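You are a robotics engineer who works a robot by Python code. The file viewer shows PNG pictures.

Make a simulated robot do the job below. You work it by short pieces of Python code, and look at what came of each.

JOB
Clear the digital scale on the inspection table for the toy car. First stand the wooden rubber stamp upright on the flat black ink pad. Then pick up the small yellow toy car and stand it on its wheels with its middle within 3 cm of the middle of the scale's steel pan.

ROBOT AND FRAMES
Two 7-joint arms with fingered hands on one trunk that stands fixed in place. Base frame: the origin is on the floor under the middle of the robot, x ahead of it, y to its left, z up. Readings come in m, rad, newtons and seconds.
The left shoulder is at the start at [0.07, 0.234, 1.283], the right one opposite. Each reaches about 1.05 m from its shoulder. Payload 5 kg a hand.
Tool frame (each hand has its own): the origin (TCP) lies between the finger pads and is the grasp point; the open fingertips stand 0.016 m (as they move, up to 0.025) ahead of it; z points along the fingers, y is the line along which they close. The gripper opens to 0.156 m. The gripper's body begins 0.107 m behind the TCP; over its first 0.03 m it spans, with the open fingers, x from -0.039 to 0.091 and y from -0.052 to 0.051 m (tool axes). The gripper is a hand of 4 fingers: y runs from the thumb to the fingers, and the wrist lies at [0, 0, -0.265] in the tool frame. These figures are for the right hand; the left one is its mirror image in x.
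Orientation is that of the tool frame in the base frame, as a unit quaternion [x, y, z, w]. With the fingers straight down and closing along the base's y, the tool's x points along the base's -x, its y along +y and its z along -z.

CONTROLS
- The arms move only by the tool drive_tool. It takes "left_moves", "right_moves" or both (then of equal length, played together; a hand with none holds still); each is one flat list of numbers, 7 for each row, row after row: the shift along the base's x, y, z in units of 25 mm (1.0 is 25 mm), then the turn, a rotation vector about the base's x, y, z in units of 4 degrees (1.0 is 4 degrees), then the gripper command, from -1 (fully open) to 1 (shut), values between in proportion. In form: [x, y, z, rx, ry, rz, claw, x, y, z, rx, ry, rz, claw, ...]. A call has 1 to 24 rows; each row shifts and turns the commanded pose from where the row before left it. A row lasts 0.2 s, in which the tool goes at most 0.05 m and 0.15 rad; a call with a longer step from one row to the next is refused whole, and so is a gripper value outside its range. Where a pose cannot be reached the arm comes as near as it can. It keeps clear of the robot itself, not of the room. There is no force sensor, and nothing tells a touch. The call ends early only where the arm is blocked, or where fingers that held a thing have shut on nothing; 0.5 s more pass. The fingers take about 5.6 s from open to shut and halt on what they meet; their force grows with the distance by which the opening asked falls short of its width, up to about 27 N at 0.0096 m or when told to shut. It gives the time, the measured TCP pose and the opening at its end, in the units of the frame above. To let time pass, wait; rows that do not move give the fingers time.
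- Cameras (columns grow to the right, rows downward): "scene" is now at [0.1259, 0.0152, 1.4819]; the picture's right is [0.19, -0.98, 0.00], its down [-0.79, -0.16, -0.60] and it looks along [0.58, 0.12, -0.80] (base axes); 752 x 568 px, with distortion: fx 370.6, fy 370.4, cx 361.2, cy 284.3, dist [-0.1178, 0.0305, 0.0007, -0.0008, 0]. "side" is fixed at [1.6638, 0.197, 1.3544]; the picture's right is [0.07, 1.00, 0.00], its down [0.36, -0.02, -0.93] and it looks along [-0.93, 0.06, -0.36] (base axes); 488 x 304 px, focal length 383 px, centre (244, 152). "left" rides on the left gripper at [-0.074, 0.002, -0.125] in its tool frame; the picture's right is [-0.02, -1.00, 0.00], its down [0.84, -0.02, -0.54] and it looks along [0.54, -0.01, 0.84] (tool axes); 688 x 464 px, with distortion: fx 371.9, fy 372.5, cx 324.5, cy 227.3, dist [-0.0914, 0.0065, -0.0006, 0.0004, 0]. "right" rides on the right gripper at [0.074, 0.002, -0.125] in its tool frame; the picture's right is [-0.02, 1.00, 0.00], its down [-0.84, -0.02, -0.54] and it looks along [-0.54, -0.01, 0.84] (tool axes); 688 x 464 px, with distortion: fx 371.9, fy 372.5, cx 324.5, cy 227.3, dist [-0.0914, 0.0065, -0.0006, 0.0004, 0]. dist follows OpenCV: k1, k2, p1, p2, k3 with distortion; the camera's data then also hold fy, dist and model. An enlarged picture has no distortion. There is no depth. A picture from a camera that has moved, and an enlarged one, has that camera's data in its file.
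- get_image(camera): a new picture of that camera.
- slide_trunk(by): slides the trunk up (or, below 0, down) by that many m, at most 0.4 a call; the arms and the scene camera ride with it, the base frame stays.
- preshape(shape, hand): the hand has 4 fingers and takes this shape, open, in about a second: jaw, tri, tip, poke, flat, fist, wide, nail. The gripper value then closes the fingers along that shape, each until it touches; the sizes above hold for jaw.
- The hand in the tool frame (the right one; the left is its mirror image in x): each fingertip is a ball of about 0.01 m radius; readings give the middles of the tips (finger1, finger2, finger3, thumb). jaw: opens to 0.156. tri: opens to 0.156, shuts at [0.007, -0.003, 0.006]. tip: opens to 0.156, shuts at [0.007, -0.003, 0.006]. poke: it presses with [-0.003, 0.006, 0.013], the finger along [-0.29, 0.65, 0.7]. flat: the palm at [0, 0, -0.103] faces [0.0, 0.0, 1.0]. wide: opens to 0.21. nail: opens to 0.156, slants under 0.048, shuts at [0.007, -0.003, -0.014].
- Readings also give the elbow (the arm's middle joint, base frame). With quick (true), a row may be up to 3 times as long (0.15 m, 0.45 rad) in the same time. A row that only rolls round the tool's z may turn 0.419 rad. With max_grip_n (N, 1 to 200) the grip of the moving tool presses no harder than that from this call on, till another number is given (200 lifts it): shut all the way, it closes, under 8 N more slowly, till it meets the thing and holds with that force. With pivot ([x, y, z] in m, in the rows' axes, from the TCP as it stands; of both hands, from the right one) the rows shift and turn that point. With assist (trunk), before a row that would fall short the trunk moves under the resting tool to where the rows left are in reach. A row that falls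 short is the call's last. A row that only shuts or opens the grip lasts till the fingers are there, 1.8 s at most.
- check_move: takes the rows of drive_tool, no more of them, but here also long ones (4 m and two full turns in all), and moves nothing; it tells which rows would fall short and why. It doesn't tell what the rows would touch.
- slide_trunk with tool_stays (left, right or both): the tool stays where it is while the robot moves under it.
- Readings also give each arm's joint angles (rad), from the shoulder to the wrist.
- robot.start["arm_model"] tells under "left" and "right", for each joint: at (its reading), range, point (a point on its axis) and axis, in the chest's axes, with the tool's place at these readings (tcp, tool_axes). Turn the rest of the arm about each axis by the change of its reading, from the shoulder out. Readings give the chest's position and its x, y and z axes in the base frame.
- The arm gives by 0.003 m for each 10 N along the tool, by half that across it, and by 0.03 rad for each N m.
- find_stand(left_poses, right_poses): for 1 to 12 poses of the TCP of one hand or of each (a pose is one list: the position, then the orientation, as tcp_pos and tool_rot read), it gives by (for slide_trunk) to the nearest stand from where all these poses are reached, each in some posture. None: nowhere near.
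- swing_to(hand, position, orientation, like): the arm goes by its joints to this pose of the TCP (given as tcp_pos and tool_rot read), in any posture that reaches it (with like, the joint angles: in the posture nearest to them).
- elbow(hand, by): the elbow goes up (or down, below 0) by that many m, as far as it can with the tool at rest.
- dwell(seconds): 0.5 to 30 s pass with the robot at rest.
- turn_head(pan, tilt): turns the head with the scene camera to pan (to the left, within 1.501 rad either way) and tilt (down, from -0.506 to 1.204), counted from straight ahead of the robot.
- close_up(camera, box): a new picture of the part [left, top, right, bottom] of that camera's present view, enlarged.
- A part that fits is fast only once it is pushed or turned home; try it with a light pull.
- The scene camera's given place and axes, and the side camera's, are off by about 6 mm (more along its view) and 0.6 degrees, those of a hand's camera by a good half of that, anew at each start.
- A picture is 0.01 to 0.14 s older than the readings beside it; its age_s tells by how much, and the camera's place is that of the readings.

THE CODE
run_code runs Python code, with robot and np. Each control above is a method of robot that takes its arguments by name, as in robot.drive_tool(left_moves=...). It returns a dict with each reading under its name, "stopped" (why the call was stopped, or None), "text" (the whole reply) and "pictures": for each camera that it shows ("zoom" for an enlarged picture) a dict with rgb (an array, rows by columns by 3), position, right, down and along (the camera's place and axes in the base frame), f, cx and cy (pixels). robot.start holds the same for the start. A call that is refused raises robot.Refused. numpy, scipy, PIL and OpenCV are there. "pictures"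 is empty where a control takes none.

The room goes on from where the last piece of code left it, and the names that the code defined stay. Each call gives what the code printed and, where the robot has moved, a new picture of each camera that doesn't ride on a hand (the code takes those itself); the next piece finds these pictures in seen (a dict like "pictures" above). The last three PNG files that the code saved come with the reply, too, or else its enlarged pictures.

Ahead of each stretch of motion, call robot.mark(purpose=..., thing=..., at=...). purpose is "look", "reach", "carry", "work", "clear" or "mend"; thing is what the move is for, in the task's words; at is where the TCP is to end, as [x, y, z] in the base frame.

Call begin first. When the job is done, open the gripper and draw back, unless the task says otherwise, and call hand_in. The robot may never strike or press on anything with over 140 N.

Request:
begin()

```text
The code runs in /workdir/runs/start0.
time: 0.0
left_tcp_pos: [0.5542, 0.4967, 1.1491]
left_tool_rot: [0.0, 1.0, 0.0, 0.0]
left_width: 0.1559
left_shape: jaw
left_fingertips: [[-0.022, 0.0881, 0.006], [0.0217, 0.0874, 0.0064], [0.0224, -0.0888, 0.0057], [-0.0221, -0.0878, 0.0063]]
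left_joint angles: [0.819, 1.318, -0.426, 1.876, 1.52, -2.011, 2.018]
left_elbow: [0.1633, 0.5689, 1.2389]
right_tcp_pos: [0.5333, -0.034, 1.1999]
right_tool_rot: [0.0, 1.0, 0.0, 0.0]
right_width: 0.1558
right_shape: jaw
right_fingertips: [[0.0223, 0.0876, 0.0058], [-0.0221, 0.0871, 0.0061], [-0.0225, -0.087, 0.0062], [0.0221, -0.0869, 0.0062]]
right_joint angles: [1.513, 0.565, -1.08, 1.981, 1.717, -2.011, -0.136]
right_elbow: [0.3855, -0.3974, 1.2802]
trunk travel left (down, up): [-0.669, 0.271]
chest position: [0.0, -0.0006, 1.2824]
chest axes: [[1.0, 0.0, -0.0002], [0.0, 1.0, -0.0002], [0.0002, 0.0002, 1.0]]
head pan, tilt: [0.195, 0.934]
at 0 s; pictures: scene, side
```

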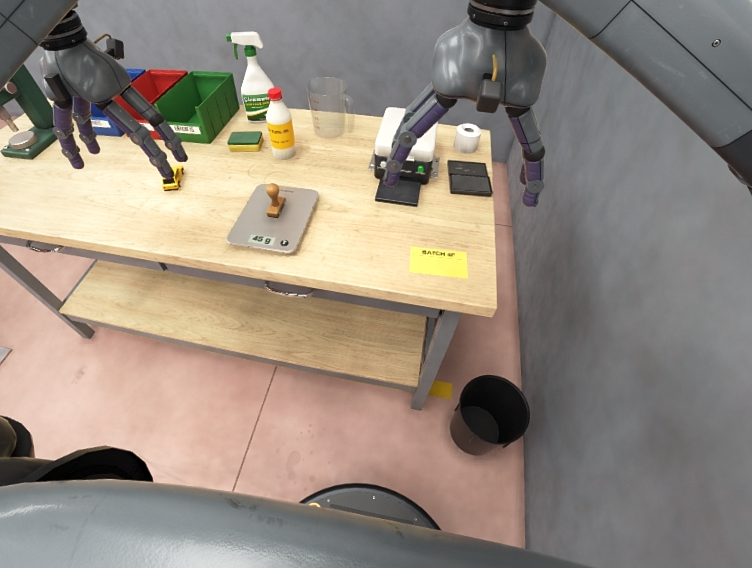

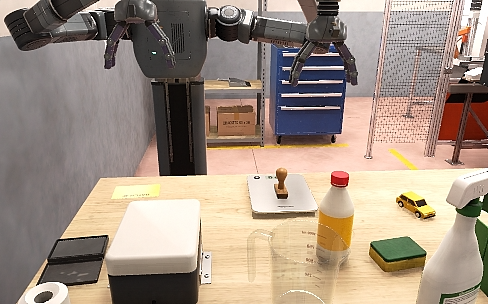

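```python
from PIL import Image
import cv2
print(robot.start.keys())
S=robot.start['pictures']
for k,v in S.items():
    print(k,{a:b for a,b in v.items() if a!='rgb'})
def save(p,name):
    Image.fromarray(p['rgb']).save(name)
z1=robot.close_up(camera='scene',box=[360,110,510,222])['pictures']['zoom']
z2=robot.close_up(camera='scene',box=[210,165,335,260])['pictures']['zoom']
z3=robot.close_up(camera='side',box=[20,185,220,304])['pictures']['zoom']
print({a:b for a,b in z1.items() if a!='rgb'}, z1['rgb'].shape)
save(z1,'z1.png');save(z2,'z2.png');save(z3,'z3.png')
```

```text
dict_keys(['stopped', 'text', 'time', 'left_tcp_pos', 'left_tool_rot', 'left_width', 'left_shape', 'left_fingertips', 'left_joint angles', 'left_elbow', 'right_tcp_pos', 'right_tool_rot', 'right_width', 'right_shape', 'right_fingertips', 'right_joint angles', 'right_elbow', 'trunk travel left (down, up)', 'chest position', 'chest axes', 'head pan, tilt', 'pictures', 'arm_model'])
scene {'position': array([0.1259, 0.0152, 1.4819]), 'right': array([ 1.947e-01, -9.809e-01,  1.000e-04]), 'down': array([-0.7883, -0.1565, -0.5951]), 'along': array([ 0.5837,  0.1157, -0.8037]), 'f': 370.6, 'cx': 361.2, 'cy': 284.3, 'fy': 370.4, 'dist': array([-0.1178,  0.0305,  0.0007, -0.0008,  0.    ]), 'model': 'radial', 'age_s': 0.042}
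right {'position': array([ 0.4576, -0.0313,  1.3263]), 'right': array([2.350e-02, 9.997e-01, 1.000e-04]), 'down': array([ 0.8384, -0.0198,  0.5447]), 'along': array([ 0.5446, -0.0126, -0.8386]), 'f': 371.9, 'cx': 324.5, 'cy': 227.3, 'fy': 372.5, 'dist': array([-0.0914,  0.0065, -0.0006,  0.0004,  0.    ]), 'model': 'radial', 'age_s': 0.038}
left {'position': array([0.6285, 0.4974, 1.2739]), 'right': array([ 0.0234, -0.9997, -0.0011]), 'down': array([-0.8378, -0.0202,  0.5457]), 'along': array([-0.5455, -0.0118, -0.838 ]), 'f': 371.9, 'cx': 324.5, 'cy': 227.3, 'fy': 372.5, 'dist': array([-0.0914,  0.0065, -0.0006,  0.0004,  0.    ]), 'model': 'radial', 'age_s': 0.022}
side {'position': array([1.6638, 0.197 , 1.3544]), 'right': array([0.0667, 0.9978, 0.    ]), 'down': array([ 0.3642, -0.0243, -0.931 ]), 'along': array([-0.9289,  0.0621, -0.365 ]), 'f': 383.1, 'cx': 244.0, 'cy': 152.0, 'age_s': 0.022}
{'position': array([0.1259, 0.0152, 1.4819]), 'right': array([ 1.947e-01, -9.809e-01,  1.000e-04]), 'down': array([-0.7883, -0.1565, -0.5951]), 'along': array([ 0.5837,  0.1157, -0.8037]), 'f': 1747.6, 'cx': 11.0, 'cy': 862.1, 'age_s': 0.042} (567, 752, 3)
at 0 s; pictures: z1.png, z2.png, z3.png
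```

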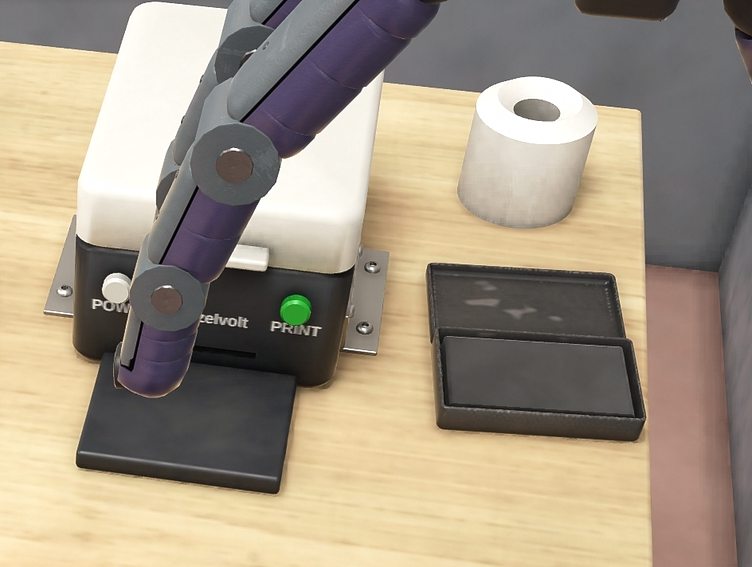

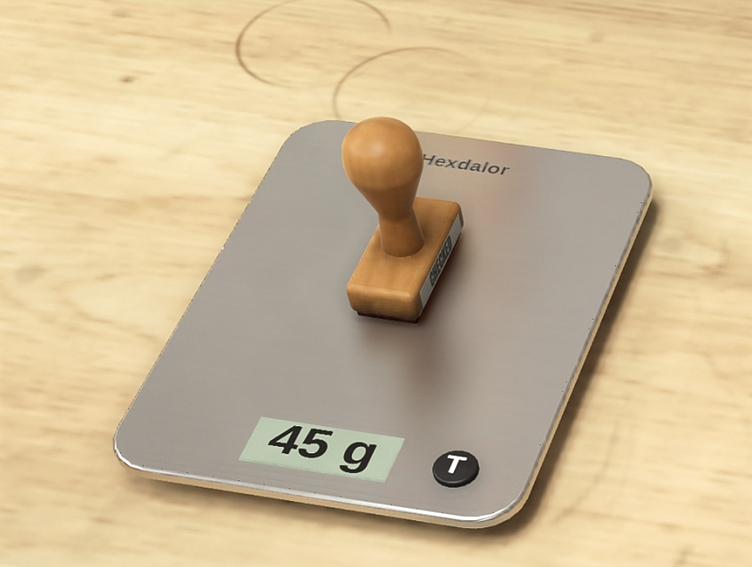

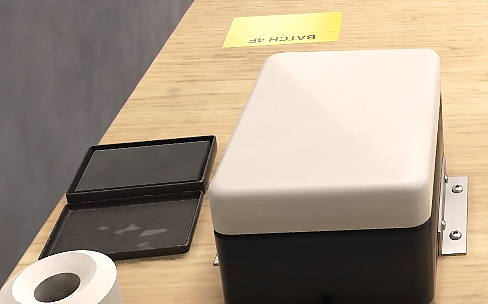

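```python
def cu(cam,box,name=None):
    p=robot.close_up(camera=cam,box=box)['pictures']['zoom']
    if name: save(p,name)
    return p
def ray(p,u,v):
    f=p['f']; fy=p.get('fy',f)
    if 'dist' in p:
        K=np.array([[f,0,p['cx']],[0,fy,p['cy']],[0,0,1]])
        x,y=cv2.undistortPointsIter(np.array([[[u,v]]],float),K,np.array(p['dist'],float),None,None,(3,100,1e-10))[0,0]
    else: x,y=(u-p['cx'])/f,(v-p['cy'])/fy
    d=x*np.array(p['right'])+y*np.array(p['down'])+np.array(p['along'])
    return np.array(p['position']),d/np.linalg.norm(d)
def onz(p,u,v,z):
    o,d=ray(p,u,v); return o+d*(z-o[2])/d[2]
def tri(*obs):
    A=np.zeros((3,3));b=np.zeros(3);R=[]
    for p,u,v in obs:
        o,d=ray(p,u,v);M=np.eye(3)-np.outer(d,d);A+=M;b+=M@o;R.append((o,M))
    X=np.linalg.solve(A,b)
    return X.round(4),[round(float(np.linalg.norm(M@(X-o))),4) for o,M in R]
def proj(p,X):
    d=np.array(X)-p['position']; c=np.array([d@p['right'],d@p['down'],d@p['along']])
    f=p['f']; fy=p.get('fy',f)
    K=np.array([[f,0,p['cx']],[0,fy,p['cy']],[0,0,1]])
    return cv2.projectPoints(c[None],np.zeros(3),np.zeros(3),K,np.array(p.get('dist',np.zeros(5)),float))[0][0,0]
np.set_printoptions(precision=4,suppress=True)
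z4=cu('side',[240,160,325,220])
z5=cu('side',[385,180,450,225])
z6=cu('scene',[140,140,210,205],'z6.png')
Image.fromarray(z4['rgb']).resize((976,608),Image.LANCZOS).save('z4.png')
Image.fromarray(z5['rgb']).resize((976,608),Image.LANCZOS).save('z5.png')
print(z4['rgb'].shape,z5['rgb'].shape)
```

```text
(304, 488, 3) (304, 488, 3)
at 0 s; pictures: z6.png, z4.png, z5.png
```

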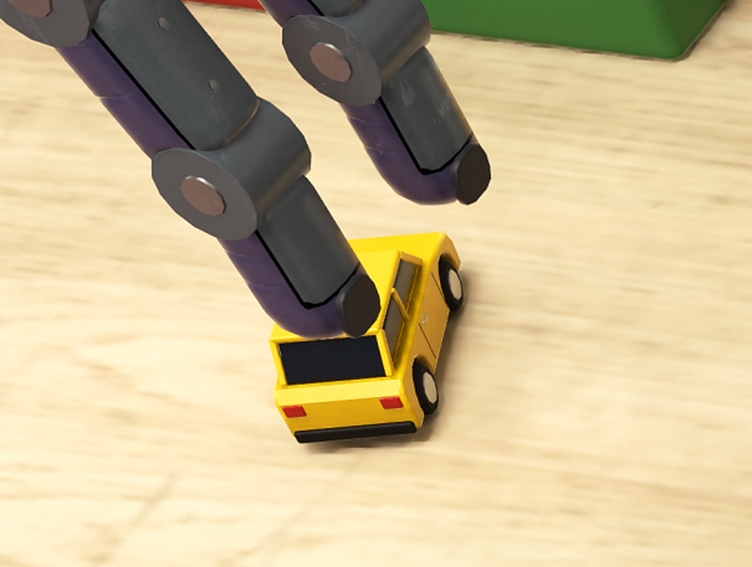

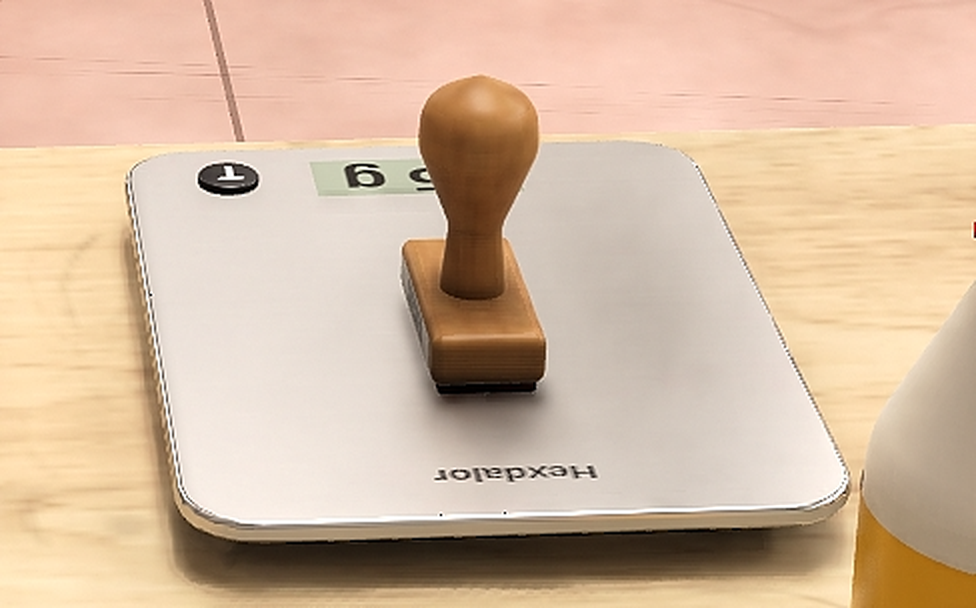

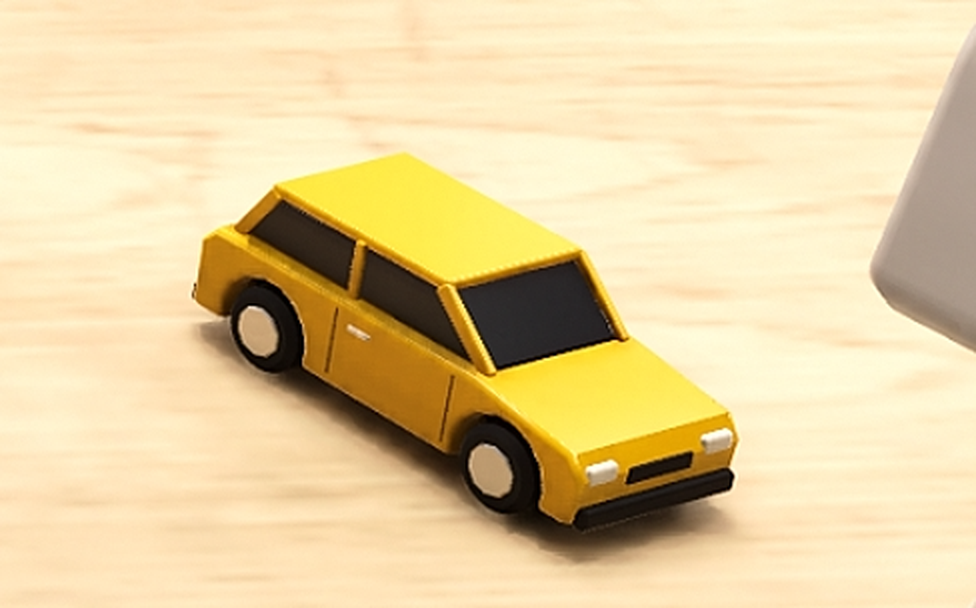

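```python
save(S['right'],'r.png');save(S['left'],'l.png')
print(robot.start['arm_model'])
```

```text
{'left': {'at': [0.81908, 1.31703, -0.42638, 1.87693, 1.52001, -2.0101, 2.01673], 'range': [[-1.15192, 2.96706], [-0.40143, 2.56563], [-2.56563, 2.56563], [0.03491, 2.51327], [-2.86234, 2.86234], [-2.00713, 2.00713], [-3.00197, 3.00197]], 'point': [[0.0698, 0.1568, 0.0001], [0.0698, 0.2334, 0.0001], [0.0891, 0.3354, -0.0179], [0.1643, 0.5701, -0.0472], [0.2895, 0.5466, 0.0088], [0.5533, 0.4955, 0.1311], [0.5533, 0.4955, 0.0761]], 'axis': [[0.0, -1.0, -0.0002], [0.6828, -0.0001, 0.7306], [-0.1834, -0.968, 0.1713], [0.3616, -0.2285, -0.9039], [-0.8163, 0.3908, -0.4253], [-0.4315, -0.9021, -0.0007], [-0.0004, -0.0006, 1.0]], 'slides': [False, False, False, False, False, False, False], 'tcp': [0.5534, 0.4956, -0.1335], 'tool_axes': [[-1.0, 0.0001, -0.0004], [0.0001, 1.0, 0.0006], [0.0004, 0.0006, -1.0]]}, 'right': {'at': [1.5132, 0.56549, -1.08088, 1.98112, 1.71688, -2.0101, -0.13544], 'range': [[-1.15192, 2.96706], [-0.40143, 2.56563], [-2.56563, 2.56563], [0.03491, 2.51327], [-2.86234, 2.86234], [-2.00713, 2.00713], [-3.00197, 3.00197]], 'point': [[0.0698, -0.1572, 0.0001], [0.0698, -0.2338, 0.0001], [0.1587, -0.2903, -0.0051], [0.3824, -0.3976, -0.0025], [0.4307, -0.2827, 0.0594], [0.5328, -0.0341, 0.1816], [0.5328, -0.0341, 0.1266]], 'axis': [[0.0, -1.0, -0.0002], [-0.0574, 0.0002, -0.9983], [0.8429, -0.5359, -0.0486], [-0.201, -0.3974, 0.8954], [0.1214, 0.8969, 0.4253], [0.9909, -0.1343, 0.0003], [0.0003, 0.0, -1.0]], 'slides': [False, False, False, False, False, False, False], 'tcp': [0.5329, -0.0341, -0.083], 'tool_axes': [[-1.0, -0.0008, -0.0003], [-0.0008, 1.0, 0.0], [0.0003, 0.0, -1.0]]}}
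at 0 s; pictures: r.png, l.png
```

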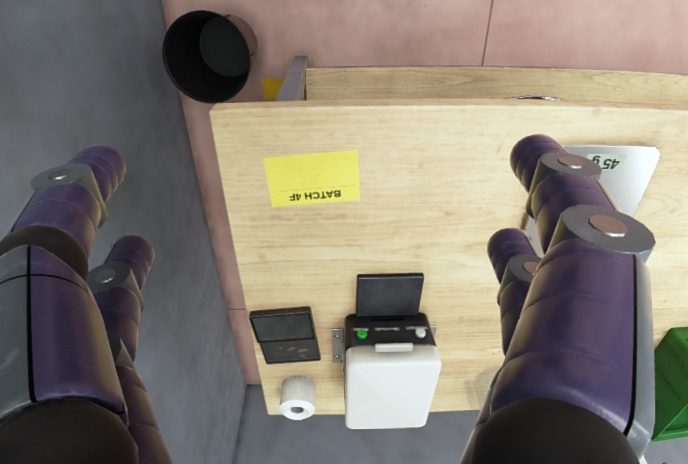

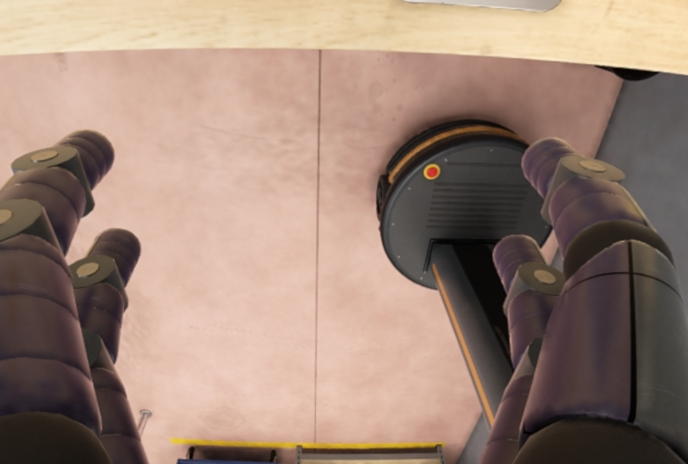

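```python
h=lambda u,v:((u+.5)/2-.5,(v+.5)/2-.5)
print('knob',tri((z2,383,156),(z4,*h(479,130))))
print('T',tri((z2,456,464),(z4,*h(229,174))))
print('Hex',tri((z2,466,165),(z4,*h(516,473))))
for a,b in [((449,403),(209,141)),((634,416),(95,151)),((623,347),(75,190)),((444,336),(200,180))]:
    print('pad',tri((z1,*a),(z3,*b)))
print('wheel rear',tri((z6,430,386),(z5,*h(259,331))))
print('wheel front',tri((z6,455,283),(z5,*h(491,470))))
z7=cu('right',[235,265,385,375],'z7.png')
z8=cu('side',[95,170,175,210],'z8.png')
z9=cu('scene',[395,235,505,325],'z9.png')
```

```text
knob (array([0.7537, 0.3532, 0.9333]), [0.0043, 0.0043])
T (array([0.6499, 0.2988, 0.8742]), [0.0042, 0.0042])
Hex (array([0.8248, 0.3529, 0.8721]), [0.0048, 0.0048])
pad (array([ 0.9206, -0.0656,  0.8676]), [0.0038, 0.0038])
pad (array([ 0.9286, -0.1638,  0.8674]), [0.0039, 0.0039])
pad (array([ 0.9866, -0.1584,  0.8682]), [0.0038, 0.0038])
pad (array([ 0.9787, -0.059 ,  0.8673]), [0.0049, 0.0049])
wheel rear (array([0.8166, 0.6589, 0.8624]), [0.003, 0.003])
wheel front (array([0.8699, 0.678 , 0.8624]), [0.0031, 0.0031])
at 0 s; pictures: z7.png, z8.png, z9.png
```

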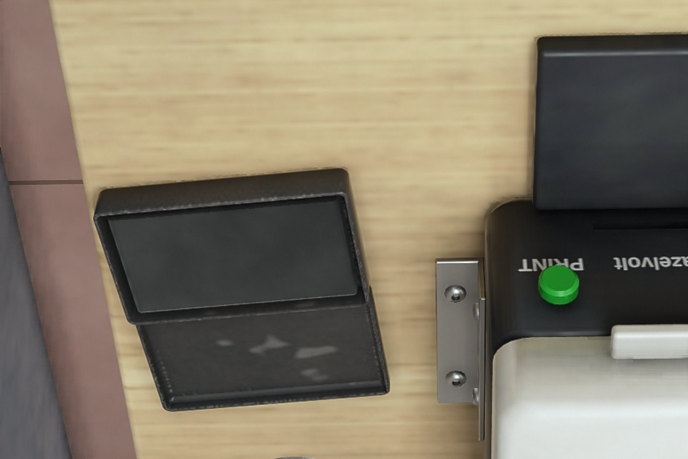

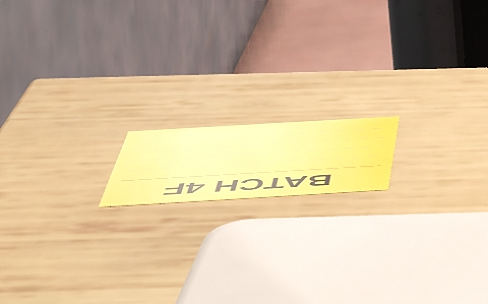

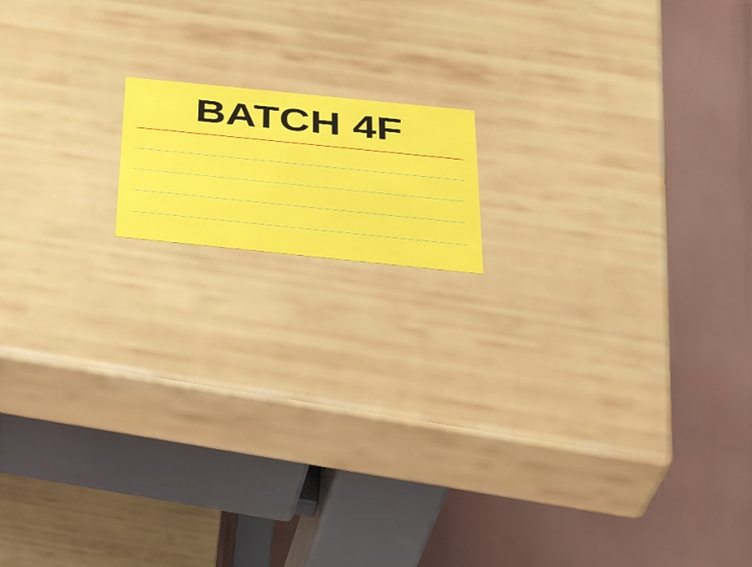

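```python
z10=cu('right',[200,90,380,220],'z10.png')
z11=cu('right',[540,125,680,225],'z11.png')
z12=cu('left',[390,0,580,60],'z12.png')
for a,b,c in [((449,403),(209,141),(339,198)),((634,416),(95,151),(109,220)),((623,347),(75,190),(139,312)),((444,336),(200,180),(357,293))]:
    print('pad',tri((z1,*a),(z3,*b),(z7,*c)),tri((z3,*b),(z7,*c)),tri((z1,*a),(z7,*c)))
for a,b in [((126,77),(389,190)),((475,110),(99,207)),((483,273),(128,131)),((116,236),(400,116))]:
    print('card',tri((z9,*a),(z8,*b)))
```

```text
pad (array([ 0.9244, -0.0667,  0.8699]), [0.0039, 0.006, 0.0056]) (array([ 0.927 , -0.0649,  0.8717]), [0.0052, 0.0052]) (array([ 0.9753, -0.0743,  0.8272]), [0.0005, 0.0005])
pad (array([ 0.9327, -0.1647,  0.8705]), [0.0043, 0.0066, 0.0068]) (array([ 0.9355, -0.1626,  0.8726]), [0.006, 0.006]) (array([ 0.9964, -0.1838,  0.8183]), [0.0013, 0.0013])
pad (array([ 0.9904, -0.1591,  0.8714]), [0.0042, 0.0063, 0.0064]) (array([ 0.9931, -0.1569,  0.8734]), [0.0057, 0.0057]) (array([ 1.073 , -0.1803,  0.8093]), [0.0009, 0.0009])
pad (array([ 0.9826, -0.0605,  0.87  ]), [0.0043, 0.0077, 0.0067]) (array([ 0.9853, -0.0584,  0.8719]), [0.0066, 0.0066]) (array([ 1.0545, -0.0697,  0.815 ]), [0.0008, 0.0008])
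card (array([0.7084, 0.0197, 0.854 ]), [0.0048, 0.0048])
card (array([ 0.7156, -0.1072,  0.8547]), [0.0046, 0.0046])
card (array([ 0.6402, -0.1121,  0.855 ]), [0.0043, 0.0043])
card (array([0.6329, 0.0145, 0.8544]), [0.0049, 0.0049])
at 0 s; pictures: z10.png, z11.png, z12.png
```

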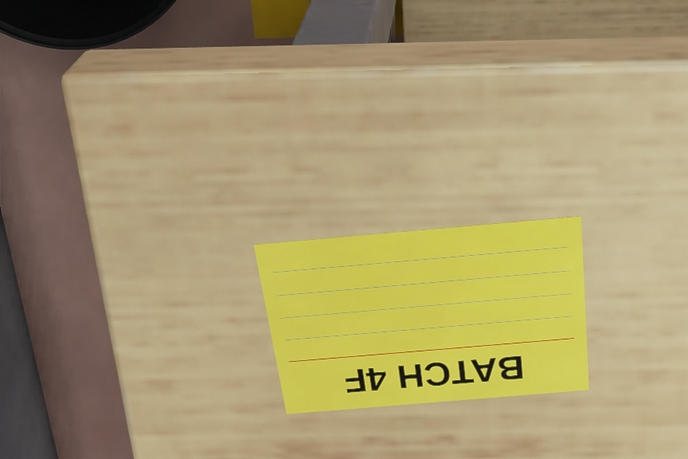

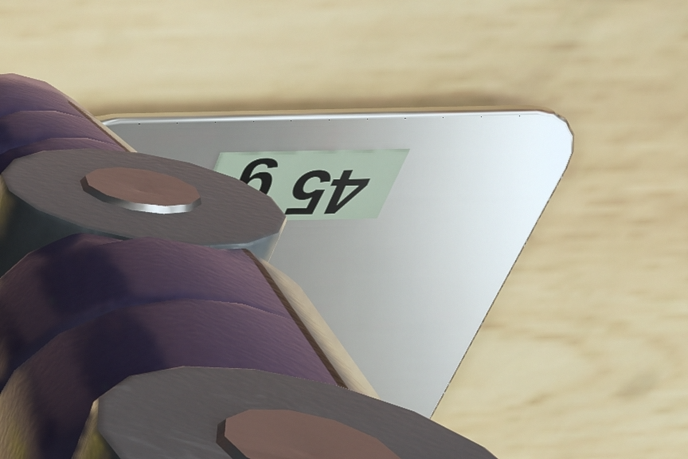

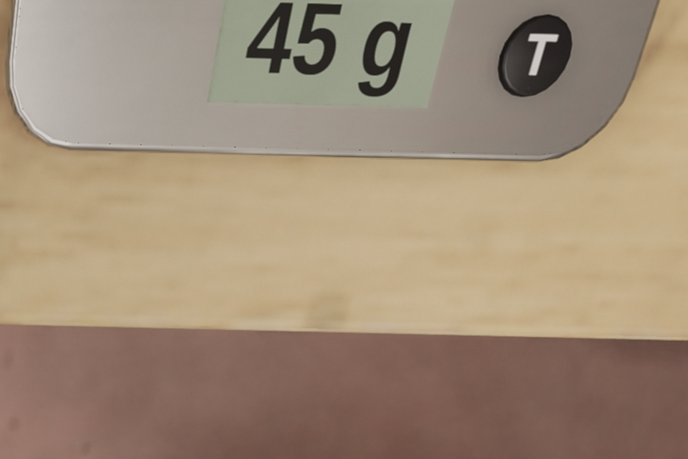

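```python
from scipy.spatial.transform import Rotation as Rot
from scipy.optimize import least_squares
for p,c in [(z1,'scene'),(z2,'scene'),(z3,'side'),(z4,'side'),(z5,'side'),(z6,'scene'),(z7,'right'),(z8,'side'),(z9,'scene'),(z10,'right'),(z11,'right'),(z12,'left')]: p['cam']=c
def cu(cam,box,name=None,s=1):
    p=robot.close_up(camera=cam,box=box)['pictures']['zoom'];p['cam']=cam
    if name:
        im=Image.fromarray(p['rgb'])
        if s!=1: im=im.resize((im.width*s,im.height*s),Image.LANCZOS)
        im.save(name)
    return p
OBS={
'c1':[(z9,126,77),(z8,389,190),(z10,589,390)],
'c2':[(z9,475,110),(z8,99,207),(z10,286,414)],
'c3':[(z9,483,273),(z8,128,131),(z10,254,244)],
'c4':[(z9,116,236),(z8,400,116),(z10,581,216)],
'd1':[(z2,239,460),(z11,409,149),(z12,208,101)],
'd2':[(z2,386,482),(z12,429,108),(z11,219,152),(z4,*h(309,162))],
'd3':[(z2,261,417),(z11,378,218)],
'd4':[(z2,405,438),(z4,*h(317,197))],
'T':[(z2,456,464),(z4,*h(229,174)),(z12,540,54)],
'hex':[(z2,466,165),(z4,*h(516,473))],
'knob':[(z2,383,156),(z4,*h(479,130))],
'p1':[(z1,449,403),(z3,209,141),(z7,339,198)],
'p2':[(z1,634,416),(z3,95,151),(z7,109,220)],
'p3':[(z1,623,347),(z3,75,190),(z7,139,312)],
'p4':[(z1,444,336),(z3,200,180),(z7,357,293)],
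'wr':[(z6,430,386),(z5,*h(259,331))],
'wf':[(z6,455,283),(z5,*h(491,470))],
}
CAMS=['scene','side','left','right']
OFF={c:np.zeros(6) for c in CAMS}
def fix(p,off=None):
    o=(off or OFF)[p['cam']]
    R=np.array([p['right'],p['down'],p['along']]).T
    q=dict(p);q['position']=np.array(p['position'])+R@o[:3]
    R2=R@Rot.from_rotvec(o[3:]).as_matrix()
    q['right'],q['down'],q['along']=R2.T
    return q
KNOWN=[]
LEVEL=[['c1','c2','c3','c4'],['d1','d2','d3','d4','hex'],['p1','p2','p3','p4']]
def BA(verbose=True):
    global OFF,PT
    names=list(OBS)
    x0=np.concatenate([np.zeros(24)]+[tri(*OBS[n])[0] for n in names])
    def res(x):
        off={c:x[6*i:6*i+6] for i,c in enumerate(CAMS)}
        P={n:x[24+3*i:27+3*i] for i,n in enumerate(names)}
        r=[]
        for c in CAMS:
            k=1 if c in('scene','side') else .55
            r+=list(off[c]/(k*np.array([.0035,.0035,.006,.006,.006,.006])))
        for n in names:
            for p,u,v in OBS[n]:
                r+=list((proj(fix(p,off),P[n])-[u,v])/1.2)
        for X,p,u,v,s in KNOWN:
            r+=list((proj(fix(p,off),X)-[u,v])/s)
        for g in LEVEL:
            zz=np.array([P[n][2] for n in g]); r+=list((zz-zz.mean())/.0003)
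        return np.array(r)
    s=least_squares(res,x0,x_scale=.01)
    cov=np.linalg.inv(s.jac.T@s.jac); sd=np.sqrt(np.diag(cov))
    OFF={c:s.x[6*i:6*i+6] for i,c in enumerate(CAMS)}
    PT={n:s.x[24+3*i:27+3*i] for i,n in enumerate(names)}
    if verbose:
        print('cost',s.cost,len(s.fun)-len(s.x),np.abs(s.fun).max())
        for c in CAMS: print(c,OFF[c])
        for i,n in enumerate(names): print(n,PT[n],sd[24+3*i:27+3*i])
BA()
f1=cu('side',[90,15,190,80],'f1.png',2)
f2=cu('side',[275,35,375,100],'f2.png',2)
f3=cu('scene',[370,80,560,222],'f3.png')
```

```text
cost 10.704687574698323 54 1.2948556522061003
scene [ 0.0012 -0.0026 -0.0019  0.0026 -0.0028 -0.0039]
side [-0.0036 -0.0004 -0.006   0.0027 -0.0035 -0.0041]
left [ 0.0007 -0.0009 -0.0004  0.001   0.0004  0.0001]
right [ 0.002  -0.0019 -0.0016  0.0012  0.0027 -0.0017]
c1 [0.713  0.0172 0.8583] [0.0019 0.0017 0.0026]
c2 [ 0.7219 -0.1097  0.8583] [0.002  0.002  0.0026]
c3 [ 0.646  -0.115   0.8584] [0.0019 0.002  0.0026]
c4 [0.6371 0.0116 0.8584] [0.0018 0.0017 0.0026]
d1 [0.6373 0.3808 0.8769] [0.0018 0.0017 0.0026]
d2 [0.6371 0.3203 0.8771] [0.0018 0.0016 0.0026]
d3 [0.661  0.3811 0.8771] [0.0018 0.0018 0.0026]
d4 [0.661  0.3207 0.8771] [0.0019 0.0017 0.0026]
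T [0.6497 0.2956 0.8797] [0.0018 0.0017 0.0026]
hex [0.8243 0.3506 0.877 ] [0.0021 0.0017 0.0026]
knob [0.7523 0.3504 0.9385] [0.002  0.0017 0.0025]
p1 [ 0.9267 -0.0663  0.8715] [0.0023 0.002  0.0025]
p2 [ 0.9369 -0.1648  0.8715] [0.0024 0.0022 0.0025]
p3 [ 0.9955 -0.159   0.8717] [0.0026 0.0023 0.0025]
p4 [ 0.9856 -0.0604  0.8716] [0.0025 0.0021 0.0025]
wr [0.8136 0.6568 0.8679] [0.0023 0.0024 0.0029]
wf [0.8669 0.6763 0.8678] [0.0024 0.0025 0.0029]
at 0 s; pictures: f1.png, f2.png, f3.png
```

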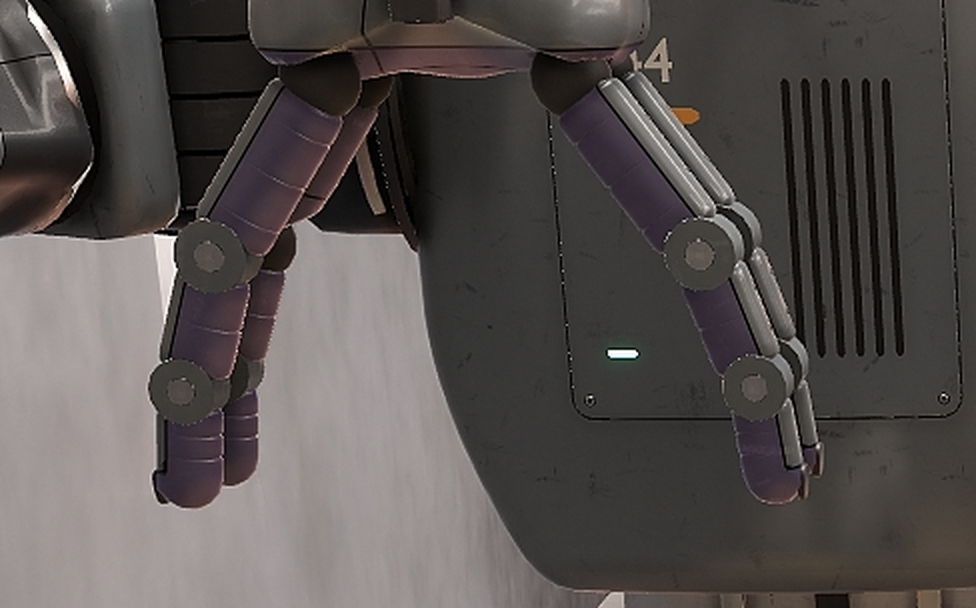

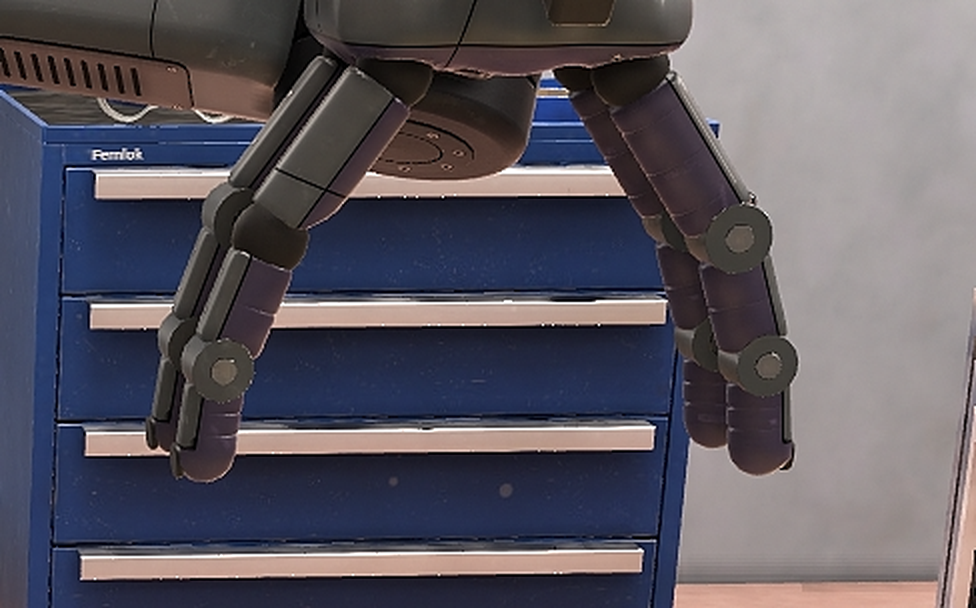

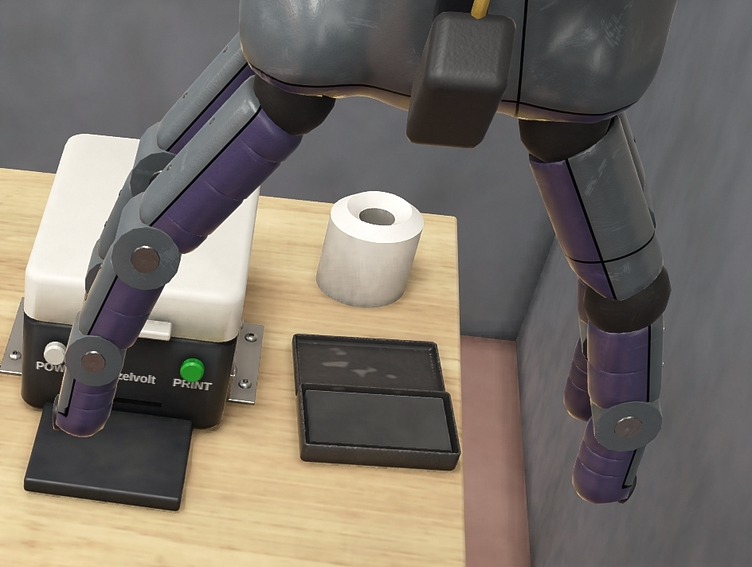

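```python
st=robot.start
def tips(r,hand):
    return np.array(r[hand+'_tcp_pos'])+Rot.from_quat(r[hand+'_tool_rot']).apply(np.array(r[hand+'_fingertips']))
TR,TL=tips(st,'right'),tips(st,'left')
KNOWN=[(TR[1],f1,*h(772,474),2),(TR[2],f1,*h(194,478),2),(TL[0],f2,*h(757,446),2),(TL[3],f2,*h(208,453),2),(TR[0],f3,84,410,4),(TR[3],f3,600,476,4)]
for X,p,u,v,s in KNOWN: print(proj(fix(p),X)-[u,v])
BA()
F=fix
zs=PT['hex'][2]; zt=PT['c1'][2]
print('pan edges scene',[onz(F(z2),u,v,zs) for u,v in [(120,430),(287,140),(340,121),(610,156),(650,200),(528,490),(470,520),(150,471)]])
print('pan edges side',[onz(F(z4),*h(u,v),zs) for u,v in [(131,190),(180,490),(240,522),(780,510),(845,465),(695,165),(640,142),(180,153)]])
print('stamp bottom',[onz(F(z2),u,v,zs) for u,v in [(357,315),(415,323)]],[onz(F(z4),*h(u,v),zs) for u,v in [(438,394),(537,391)]])
def onx(p,u,v,x):
    o,d=ray(p,u,v); return o+d*(x-o[0])/d[0]
xk=PT['knob'][0]
for u,v in [(479,74),(419,128),(540,128),(431,180),(526,180),(446,232),(502,232),(441,288),(505,288)]: print((u,v),onx(F(z4),*h(u,v),xk))
print('base far face',[onx(F(z4),*h(u,v),xk+.033) for u,v in [(430,340),(547,338),(432,384)]])
print('printer top corners',tri((F(z1),355,245),(F(z3),267,53)),tri((F(S['scene']|{'cam':'scene'}),437,110),(F(z3),211,190)))
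print('bottle cap',tri((F(S['scene']|{'cam':'scene'}),274,91),(F(S['side']|{'cam':'side'}),340,174)))
print('spray top',tri((F(S['scene']|{'cam':'scene'}),246,33),(F(S['side']|{'cam':'side'}),473,173)))
```

```text
[ 0.0401 -5.2118]
[-3.5827 -5.0056]
[ 4.7615 -2.9012]
[-0.1416 -3.2187]
[-0.1802 -5.6714]
[ 6.7385 -4.7508]
cost 13.342507199559288 66 1.8076407404736754
scene [ 0.0009 -0.0032 -0.0052  0.0029 -0.0019 -0.004 ]
side [-0.0038 -0.0005 -0.0108  0.0038 -0.0033 -0.0031]
left [ 0.0006 -0.0007 -0.0013  0.001   0.0006  0.0001]
right [ 0.0014 -0.0012 -0.0041  0.0002  0.0021 -0.0016]
c1 [0.7135 0.0164 0.8597] [0.0014 0.0008 0.001 ]
c2 [ 0.7224 -0.1109  0.8598] [0.0014 0.0009 0.001 ]
c3 [ 0.6463 -0.1161  0.8598] [0.0014 0.0009 0.001 ]
c4 [0.6373 0.0108 0.8598] [0.0013 0.0008 0.001 ]
d1 [0.6377 0.3811 0.8782] [0.0013 0.0009 0.001 ]
d2 [0.6376 0.3205 0.8783] [0.0013 0.0008 0.001 ]
d3 [0.6615 0.3814 0.8782] [0.0014 0.001  0.001 ]
d4 [0.6615 0.3209 0.8783] [0.0014 0.0009 0.001 ]
T [0.6501 0.2958 0.8809] [0.0013 0.0008 0.001 ]
hex [0.8254 0.3509 0.8782] [0.0015 0.001  0.001 ]
knob [0.7532 0.3507 0.9398] [0.0015 0.0009 0.001 ]
p1 [ 0.9281 -0.0674  0.8729] [0.0016 0.0011 0.0012]
p2 [ 0.9384 -0.1663  0.873 ] [0.0017 0.0012 0.0012]
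p3 [ 0.9972 -0.1605  0.8731] [0.0018 0.0013 0.0012]
p4 [ 0.9872 -0.0615  0.873 ] [0.0017 0.0012 0.0012]
wr [0.8149 0.6581 0.8687] [0.0017 0.0014 0.0013]
wf [0.8685 0.6776 0.8686] [0.0018 0.0014 0.0014]
pan edges scene [array([0.6433, 0.4332, 0.8782]), array([0.8256, 0.4341, 0.8782]), array([0.843 , 0.4156, 0.8782]), array([0.8438, 0.2898, 0.8782]), array([0.8188, 0.2645, 0.8782]), array([0.6448, 0.2653, 0.8782]), array([0.6255, 0.2824, 0.8782]), array([0.625 , 0.4127, 0.8782])]
pan edges side [array([0.6537, 0.2668, 0.8782]), array([0.8287, 0.2667, 0.8782]), array([0.8452, 0.2801, 0.8782]), array([0.8473, 0.4133, 0.8782]), array([0.8261, 0.4347, 0.8782]), array([0.6462, 0.434 , 0.8782]), array([0.6291, 0.4209, 0.8782]), array([0.6289, 0.2832, 0.8782])]
stamp bottom [array([0.7246, 0.3642, 0.8782]), array([0.7249, 0.3391, 0.8782])] [array([0.7827, 0.3379, 0.8782]), array([0.7826, 0.3639, 0.8782])]
(479, 74) [0.7532 0.3503 0.9559]
(419, 128) [0.7532 0.3351 0.9409]
(540, 128) [0.7532 0.367  0.9401]
(431, 180) [0.7532 0.3387 0.9258]
(526, 180) [0.7532 0.364  0.9251]
(446, 232) [0.7532 0.3432 0.9106]
(502, 232) [0.7532 0.3582 0.9101]
(441, 288) [0.7532 0.3425 0.8941]
(505, 288) [0.7532 0.3597 0.8936]
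base far face [array([0.7862, 0.3347, 0.8959]), array([0.7862, 0.3652, 0.8955]), array([0.7862, 0.3357, 0.8831])]
printer top corners (array([ 0.9301, -0.0045,  0.962 ]), [0.0024, 0.0024]) (array([1.1416, 0.0026, 0.9736]), [0.0001, 0.0001])
bottle cap (array([1.0084, 0.4214, 1.0503]), [0.0002, 0.0002])
spray top (array([1.1856, 0.558 , 1.1287]), [0.0003, 0.0003])
at 0 s; pictures: none, as the robot has not moved
```

```python
SC=S['scene']|{'cam':'scene'};SR=S['right']|{'cam':'right'}
print('wall foot',[onz(F(SC),u,v,0) for u,v in [(525,540),(520,350),(512,220),(507,165)]],[onz(F(SR),u,v,0) for u,v in [(163,10),(245,383)]])
def Rt(az,t):
    return Rot.from_euler('z',az,degrees=True)*Rot.from_euler('y',-t,degrees=True)*Rot.from_quat([0,1,0,0])
AM=st['arm_model']
def fk(hand,q,chest=np.array(st['chest position'])):
    m=AM[hand];R=np.eye(3);t=np.zeros(3);pts=[]
    for i in range(7):
        p=np.array(m['point'][i]);a=np.array(m['axis'][i]);a=a/np.linalg.norm(a)
        pts.append(R@p+t+chest)
        Ri=Rot.from_rotvec(a*(q[i]-m['at'][i])).as_matrix()
        t=R@(p-Ri@p)+t;R=R@Ri
    return R@np.array(m['tcp'])+t+chest,Rot.from_matrix(R@np.array(m['tool_axes']).T),np.array(pts)
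def row(p0,R0,p1,R1,g):
    return list((np.array(p1)-p0)/.025)+list(np.degrees((R1*R0.inv()).as_rotvec())/4)+[g]
K=np.array([.7535,.351,.940]); PAD=np.mean([PT[k] for k in('p1','p2','p3','p4')],0);print(PAD)
p0=np.array(st['right_tcp_pos']);R0=Rot.from_quat(st['right_tool_rot'])
for t,a1 in [(35,66),(40,66),(45,66),(45,60),(45,75)]:
    R1=Rt(a1,t);R2=Rt(a1-84,t);G2=PAD+[0,0,.062]
    W=[(p0,R0),(K-R1.apply([0,0,.08]),R1),(K,R1),(K+[0,0,.1],R1),(G2+[0,0,.1],R2),(G2,R2)]
    rows=sum([row(*W[i],*W[i+1],0) for i in range(len(W)-1)],[])
    print(t,a1,robot.check_move(right_moves=rows)['text'])
```

```text
wall foot [array([ 0.24 , -0.546,  0.   ]), array([ 0.9924, -0.5454, -0.    ]), array([ 1.856 , -0.5471,  0.    ]), array([ 2.4162, -0.5462,  0.    ])] [array([ 0.4767, -0.5473,  0.    ]), array([ 2.4235, -0.5488,  0.    ])]
[ 0.9627 -0.1139  0.873 ]
35 66 every row is in reach
right fingertips at the last pose, as now bent (base frame): [[0.975, -0.027, 0.917], [1.01, -0.038, 0.943], [0.956, -0.203, 0.943], [0.922, -0.192, 0.917]]
40 66 every row is in reach
right fingertips at the last pose, as now bent (base frame): [[0.977, -0.027, 0.916], [1.009, -0.037, 0.944], [0.955, -0.203, 0.944], [0.923, -0.193, 0.916]]
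45 66 every row is in reach
right fingertips at the last pose, as now bent (base frame): [[0.979, -0.028, 0.915], [1.008, -0.037, 0.946], [0.954, -0.203, 0.946], [0.925, -0.193, 0.915]]
45 60 every row is in reach
right fingertips at the last pose, as now bent (base frame): [[0.987, -0.03, 0.915], [1.016, -0.042, 0.946], [0.945, -0.201, 0.946], [0.917, -0.189, 0.915]]
45 75 every row is in reach
right fingertips at the last pose, as now bent (base frame): [[0.965, -0.026, 0.915], [0.996, -0.031, 0.946], [0.968, -0.203, 0.946], [0.938, -0.198, 0.915]]
at 0 s; pictures: scene, side
```

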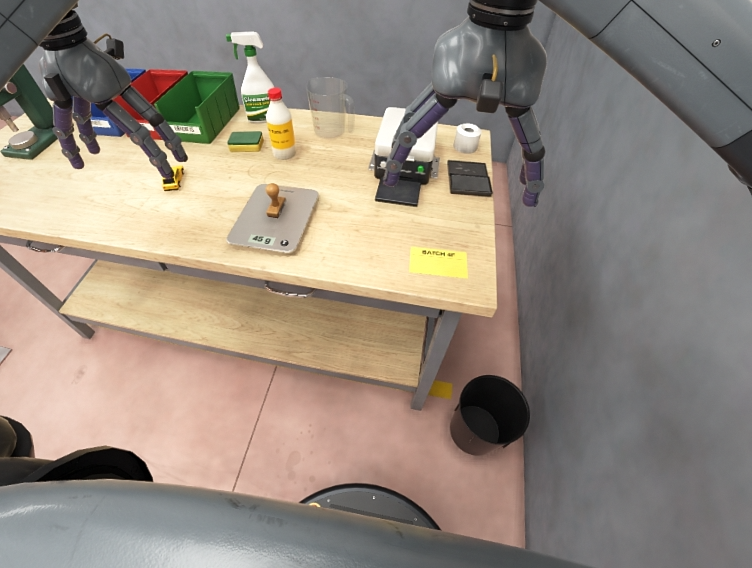

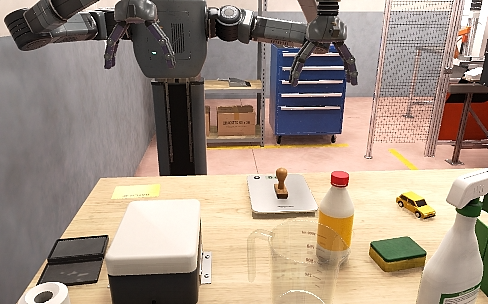

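```python
robot.mark(purpose='reach',thing='wooden rubber stamp',at=K.tolist())
r=robot.preshape(shape='tri',hand='right')
print(r['text'])
p=robot.get_image(camera='right')['pictures']['right'];save(p,'r.png')
```

```text
time: 0.9
left_tcp_pos: [0.5542, 0.4967, 1.1491]
left_tool_rot: [0.0, 1.0, 0.0, 0.0]
left_width: 0.1559
left_shape: jaw
left_fingertips: [[-0.022, 0.0881, 0.006], [0.0217, 0.0874, 0.0064], [0.0224, -0.0888, 0.0057], [-0.0221, -0.0878, 0.0063]]
left_joint angles: [0.819, 1.318, -0.426, 1.876, 1.52, -2.011, 2.018]
left_elbow: [0.1633, 0.5689, 1.2389]
right_tcp_pos: [0.5333, -0.0341, 1.1999]
right_tool_rot: [0.0, 1.0, 0.0, 0.0]
right_width: 0.1558
right_shape: tri
right_fingertips: [[0.0223, 0.0876, 0.0058], [-0.0221, 0.0871, 0.0061], [-0.0225, -0.087, 0.0062], [0.0221, -0.0869, 0.0062]]
right_joint angles: [1.513, 0.565, -1.08, 1.981, 1.717, -2.011, -0.136]
right_elbow: [0.3855, -0.3974, 1.2802]
trunk travel left (down, up): [-0.669, 0.271]
chest position: [0.0, -0.0006, 1.2824]
chest axes: [[1.0, 0.0, -0.0002], [0.0, 1.0, -0.0002], [0.0002, 0.0002, 1.0]]
head pan, tilt: [0.195, 0.934]
at 1 s; pictures: scene, side, r.png
```

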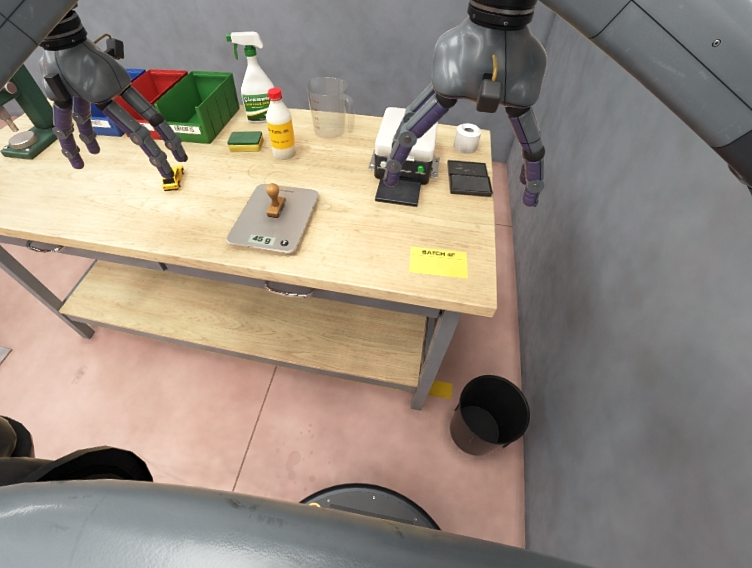

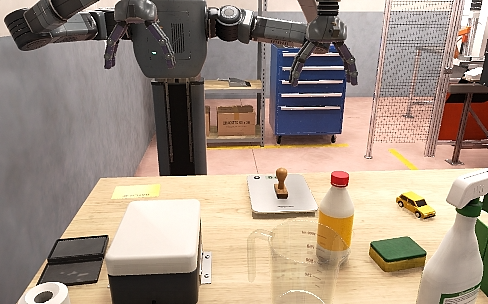

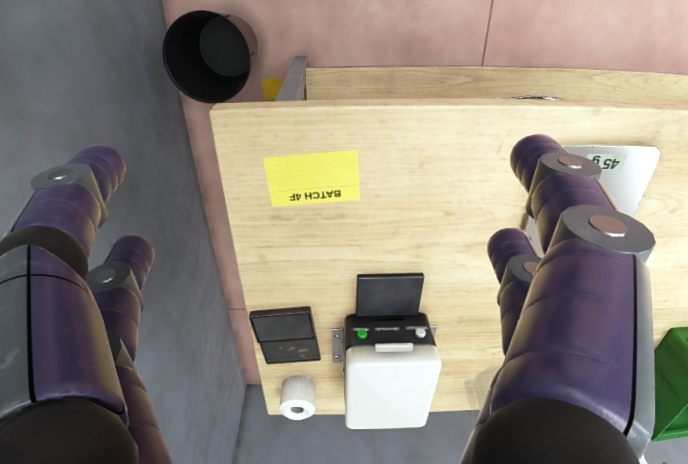

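```python
from scipy.spatial.transform import Slerp
from scipy.special import comb
CMD={'right':[np.array(r['right_tcp_pos']),Rot.from_quat(r['right_tool_rot']),-1.],'left':[np.array(r['left_tcp_pos']),Rot.from_quat(r['left_tool_rot']),-1.]}
def ease(n,a=.25):
    tt=(np.arange(n)+.5)/n; v=np.minimum(1,np.minimum(tt,1-tt)/a); return np.cumsum(v)/v.sum()
def plan(hand,ctrl,R1=None,g=None,n=12,rspan=(0,1)):
    p0,R0,g0=CMD[hand]; R1=R0 if R1 is None else R1; g=g0 if g is None else g
    C=np.array([p0]+[np.array(c,float) for c in ctrl]);m=len(C)-1
    u=np.linspace(0,1,400);B=sum(comb(m,i)*(u**i*(1-u)**(m-i))[:,None]*C[i] for i in range(m+1))
    L=np.r_[0,np.cumsum(np.linalg.norm(np.diff(B,axis=0),axis=1))]
    sl=Slerp([0,1],Rot.concatenate([R0,R1]));out=[]
    for k,s in enumerate(ease(n)):
        p=np.array([np.interp(s*L[-1],L,B[:,j]) for j in range(3)])
        out.append((p,sl(float(np.clip((s-rspan[0])/(rspan[1]-rspan[0]),0,1))),g0+(g-g0)*(k+1)/n))
    return out
def torows(hand,P):
    p0,R0,_=CMD[hand];rows=[]
    for p,R,g in P:
        rows.append(row(p0,R0,p,R,float(g)));p0,R0=p,R
    A=np.array(rows)
    assert np.linalg.norm(A[:,:3],axis=1).max()*.025<=.05 and np.radians(np.linalg.norm(A[:,3:6],axis=1).max()*4)<=.15,(np.linalg.norm(A[:,:3],axis=1).max()*.025,np.radians(np.linalg.norm(A[:,3:6],axis=1).max()*4))
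    return [float(x) for x in A.ravel()]
def show(r,hand):
    print('stopped',r['stopped'],'t',r['time'])
    for k in ['tcp_pos','tool_rot','width','fingertips','joint angles','elbow']: print(k,r[hand+'_'+k])
    print('chest',r['chest position'])
def go(hand,P,**kw):
    r=robot.drive_tool(**{hand+'_moves':torows(hand,P)},**kw)
    CMD[hand]=list(P[-1]);show(r,hand)
    print('err',np.array(r[hand+'_tcp_pos'])-P[-1][0],np.degrees((Rot.from_quat(r[hand+'_tool_rot'])*P[-1][1].inv()).as_rotvec()))
    if r['stopped']: print(r['text'])
    return r
R1=Rt(66,38)
pre=K-R1.apply([.007,0,.07])
P=plan('right',[pre-R1.apply([0,0,.10]),pre],R1,g=.2,n=17,rspan=(0,.92))
print(robot.check_move(right_moves=torows('right',P))['text'])
r=go('right',P)
rp=robot.get_image(camera='right')['pictures']['right']|{'cam':'right'};save(rp,'r.png')
```

```text
every row is in reach
right fingertips at the last pose, as now bent (base frame): [[0.653, 0.34, 0.981], [0.667, 0.372, 1.008], [0.826, 0.301, 1.008], [0.812, 0.269, 0.981]]
stopped None t 4.8
tcp_pos [0.7367, 0.3178, 0.999]
tool_rot [-0.514, 0.794, 0.177, 0.273]
width 0.0558
fingertips [[0.0226, 0.0347, 0.0049], [-0.0221, 0.0354, 0.005], [-0.0221, -0.0353, 0.0048], [0.022, -0.0363, 0.0048]]
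joint angles [1.374, -0.061, -1.492, 1.112, 1.344, -0.901, -1.552]
elbow [0.4125, -0.1799, 1.2166]
chest [0.0, -0.0006, 1.2822]
err [-0.0015  0.0011 -0.0005] [-0.022   0.0369 -0.1571]
at 5 s; pictures: scene, side, r.png
```

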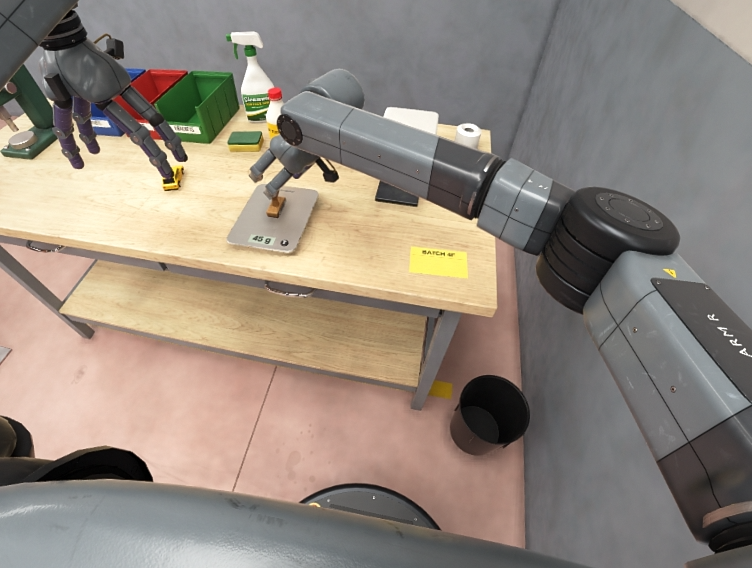

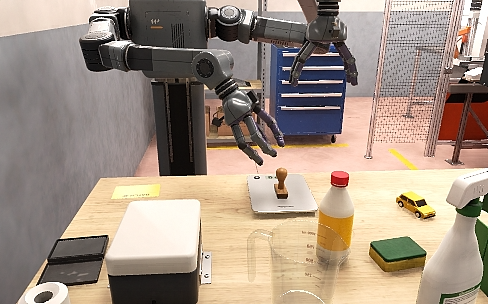

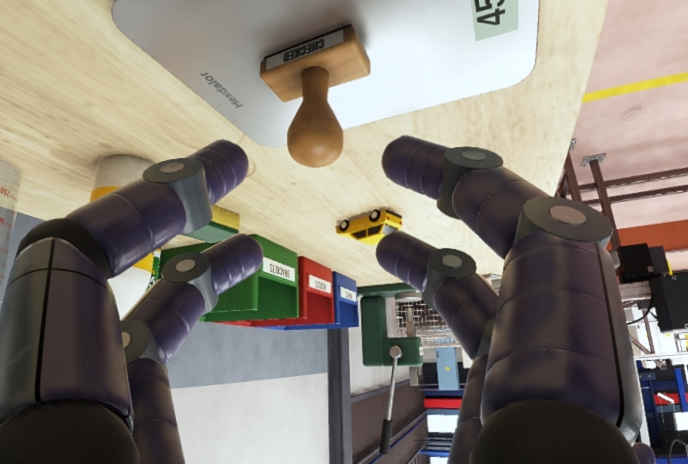

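```python
g1=cu('right',[190,10,450,200],'g1.png')
g2=cu('right',[320,190,420,257],'g2.png')
g3=cu('side',[225,110,325,210],'g3.png',2)
q=robot.get_image(camera='side');print(q['text'])
print(proj(F(g1),PT['knob']),proj(F(g1),PT['hex']),proj(F(g2),PT['wr']),proj(F(g2),PT['wf']),g1['f'])
print([proj(F(g1),X) for X in tips(r,'right')])
print([2*proj(F(g3),X) for X in tips(r,'right')])
```

```text
taken
[339.2621 315.5043] [116.6221 194.3085] [373.9774 167.1983] [165.4786 235.726 ] 854.0
[array([553.4244, 355.7276]), array([532.4306, 575.3968]), array([164.4928, 582.7309]), array([120.0497, 368.3981])]
[array([441.6293, 250.395 ]), array([519.91  , 202.2095]), array([473.9155, 255.9672]), array([392.7003, 305.8182])]
at 5 s; pictures: g1.png, g2.png, g3.png
```

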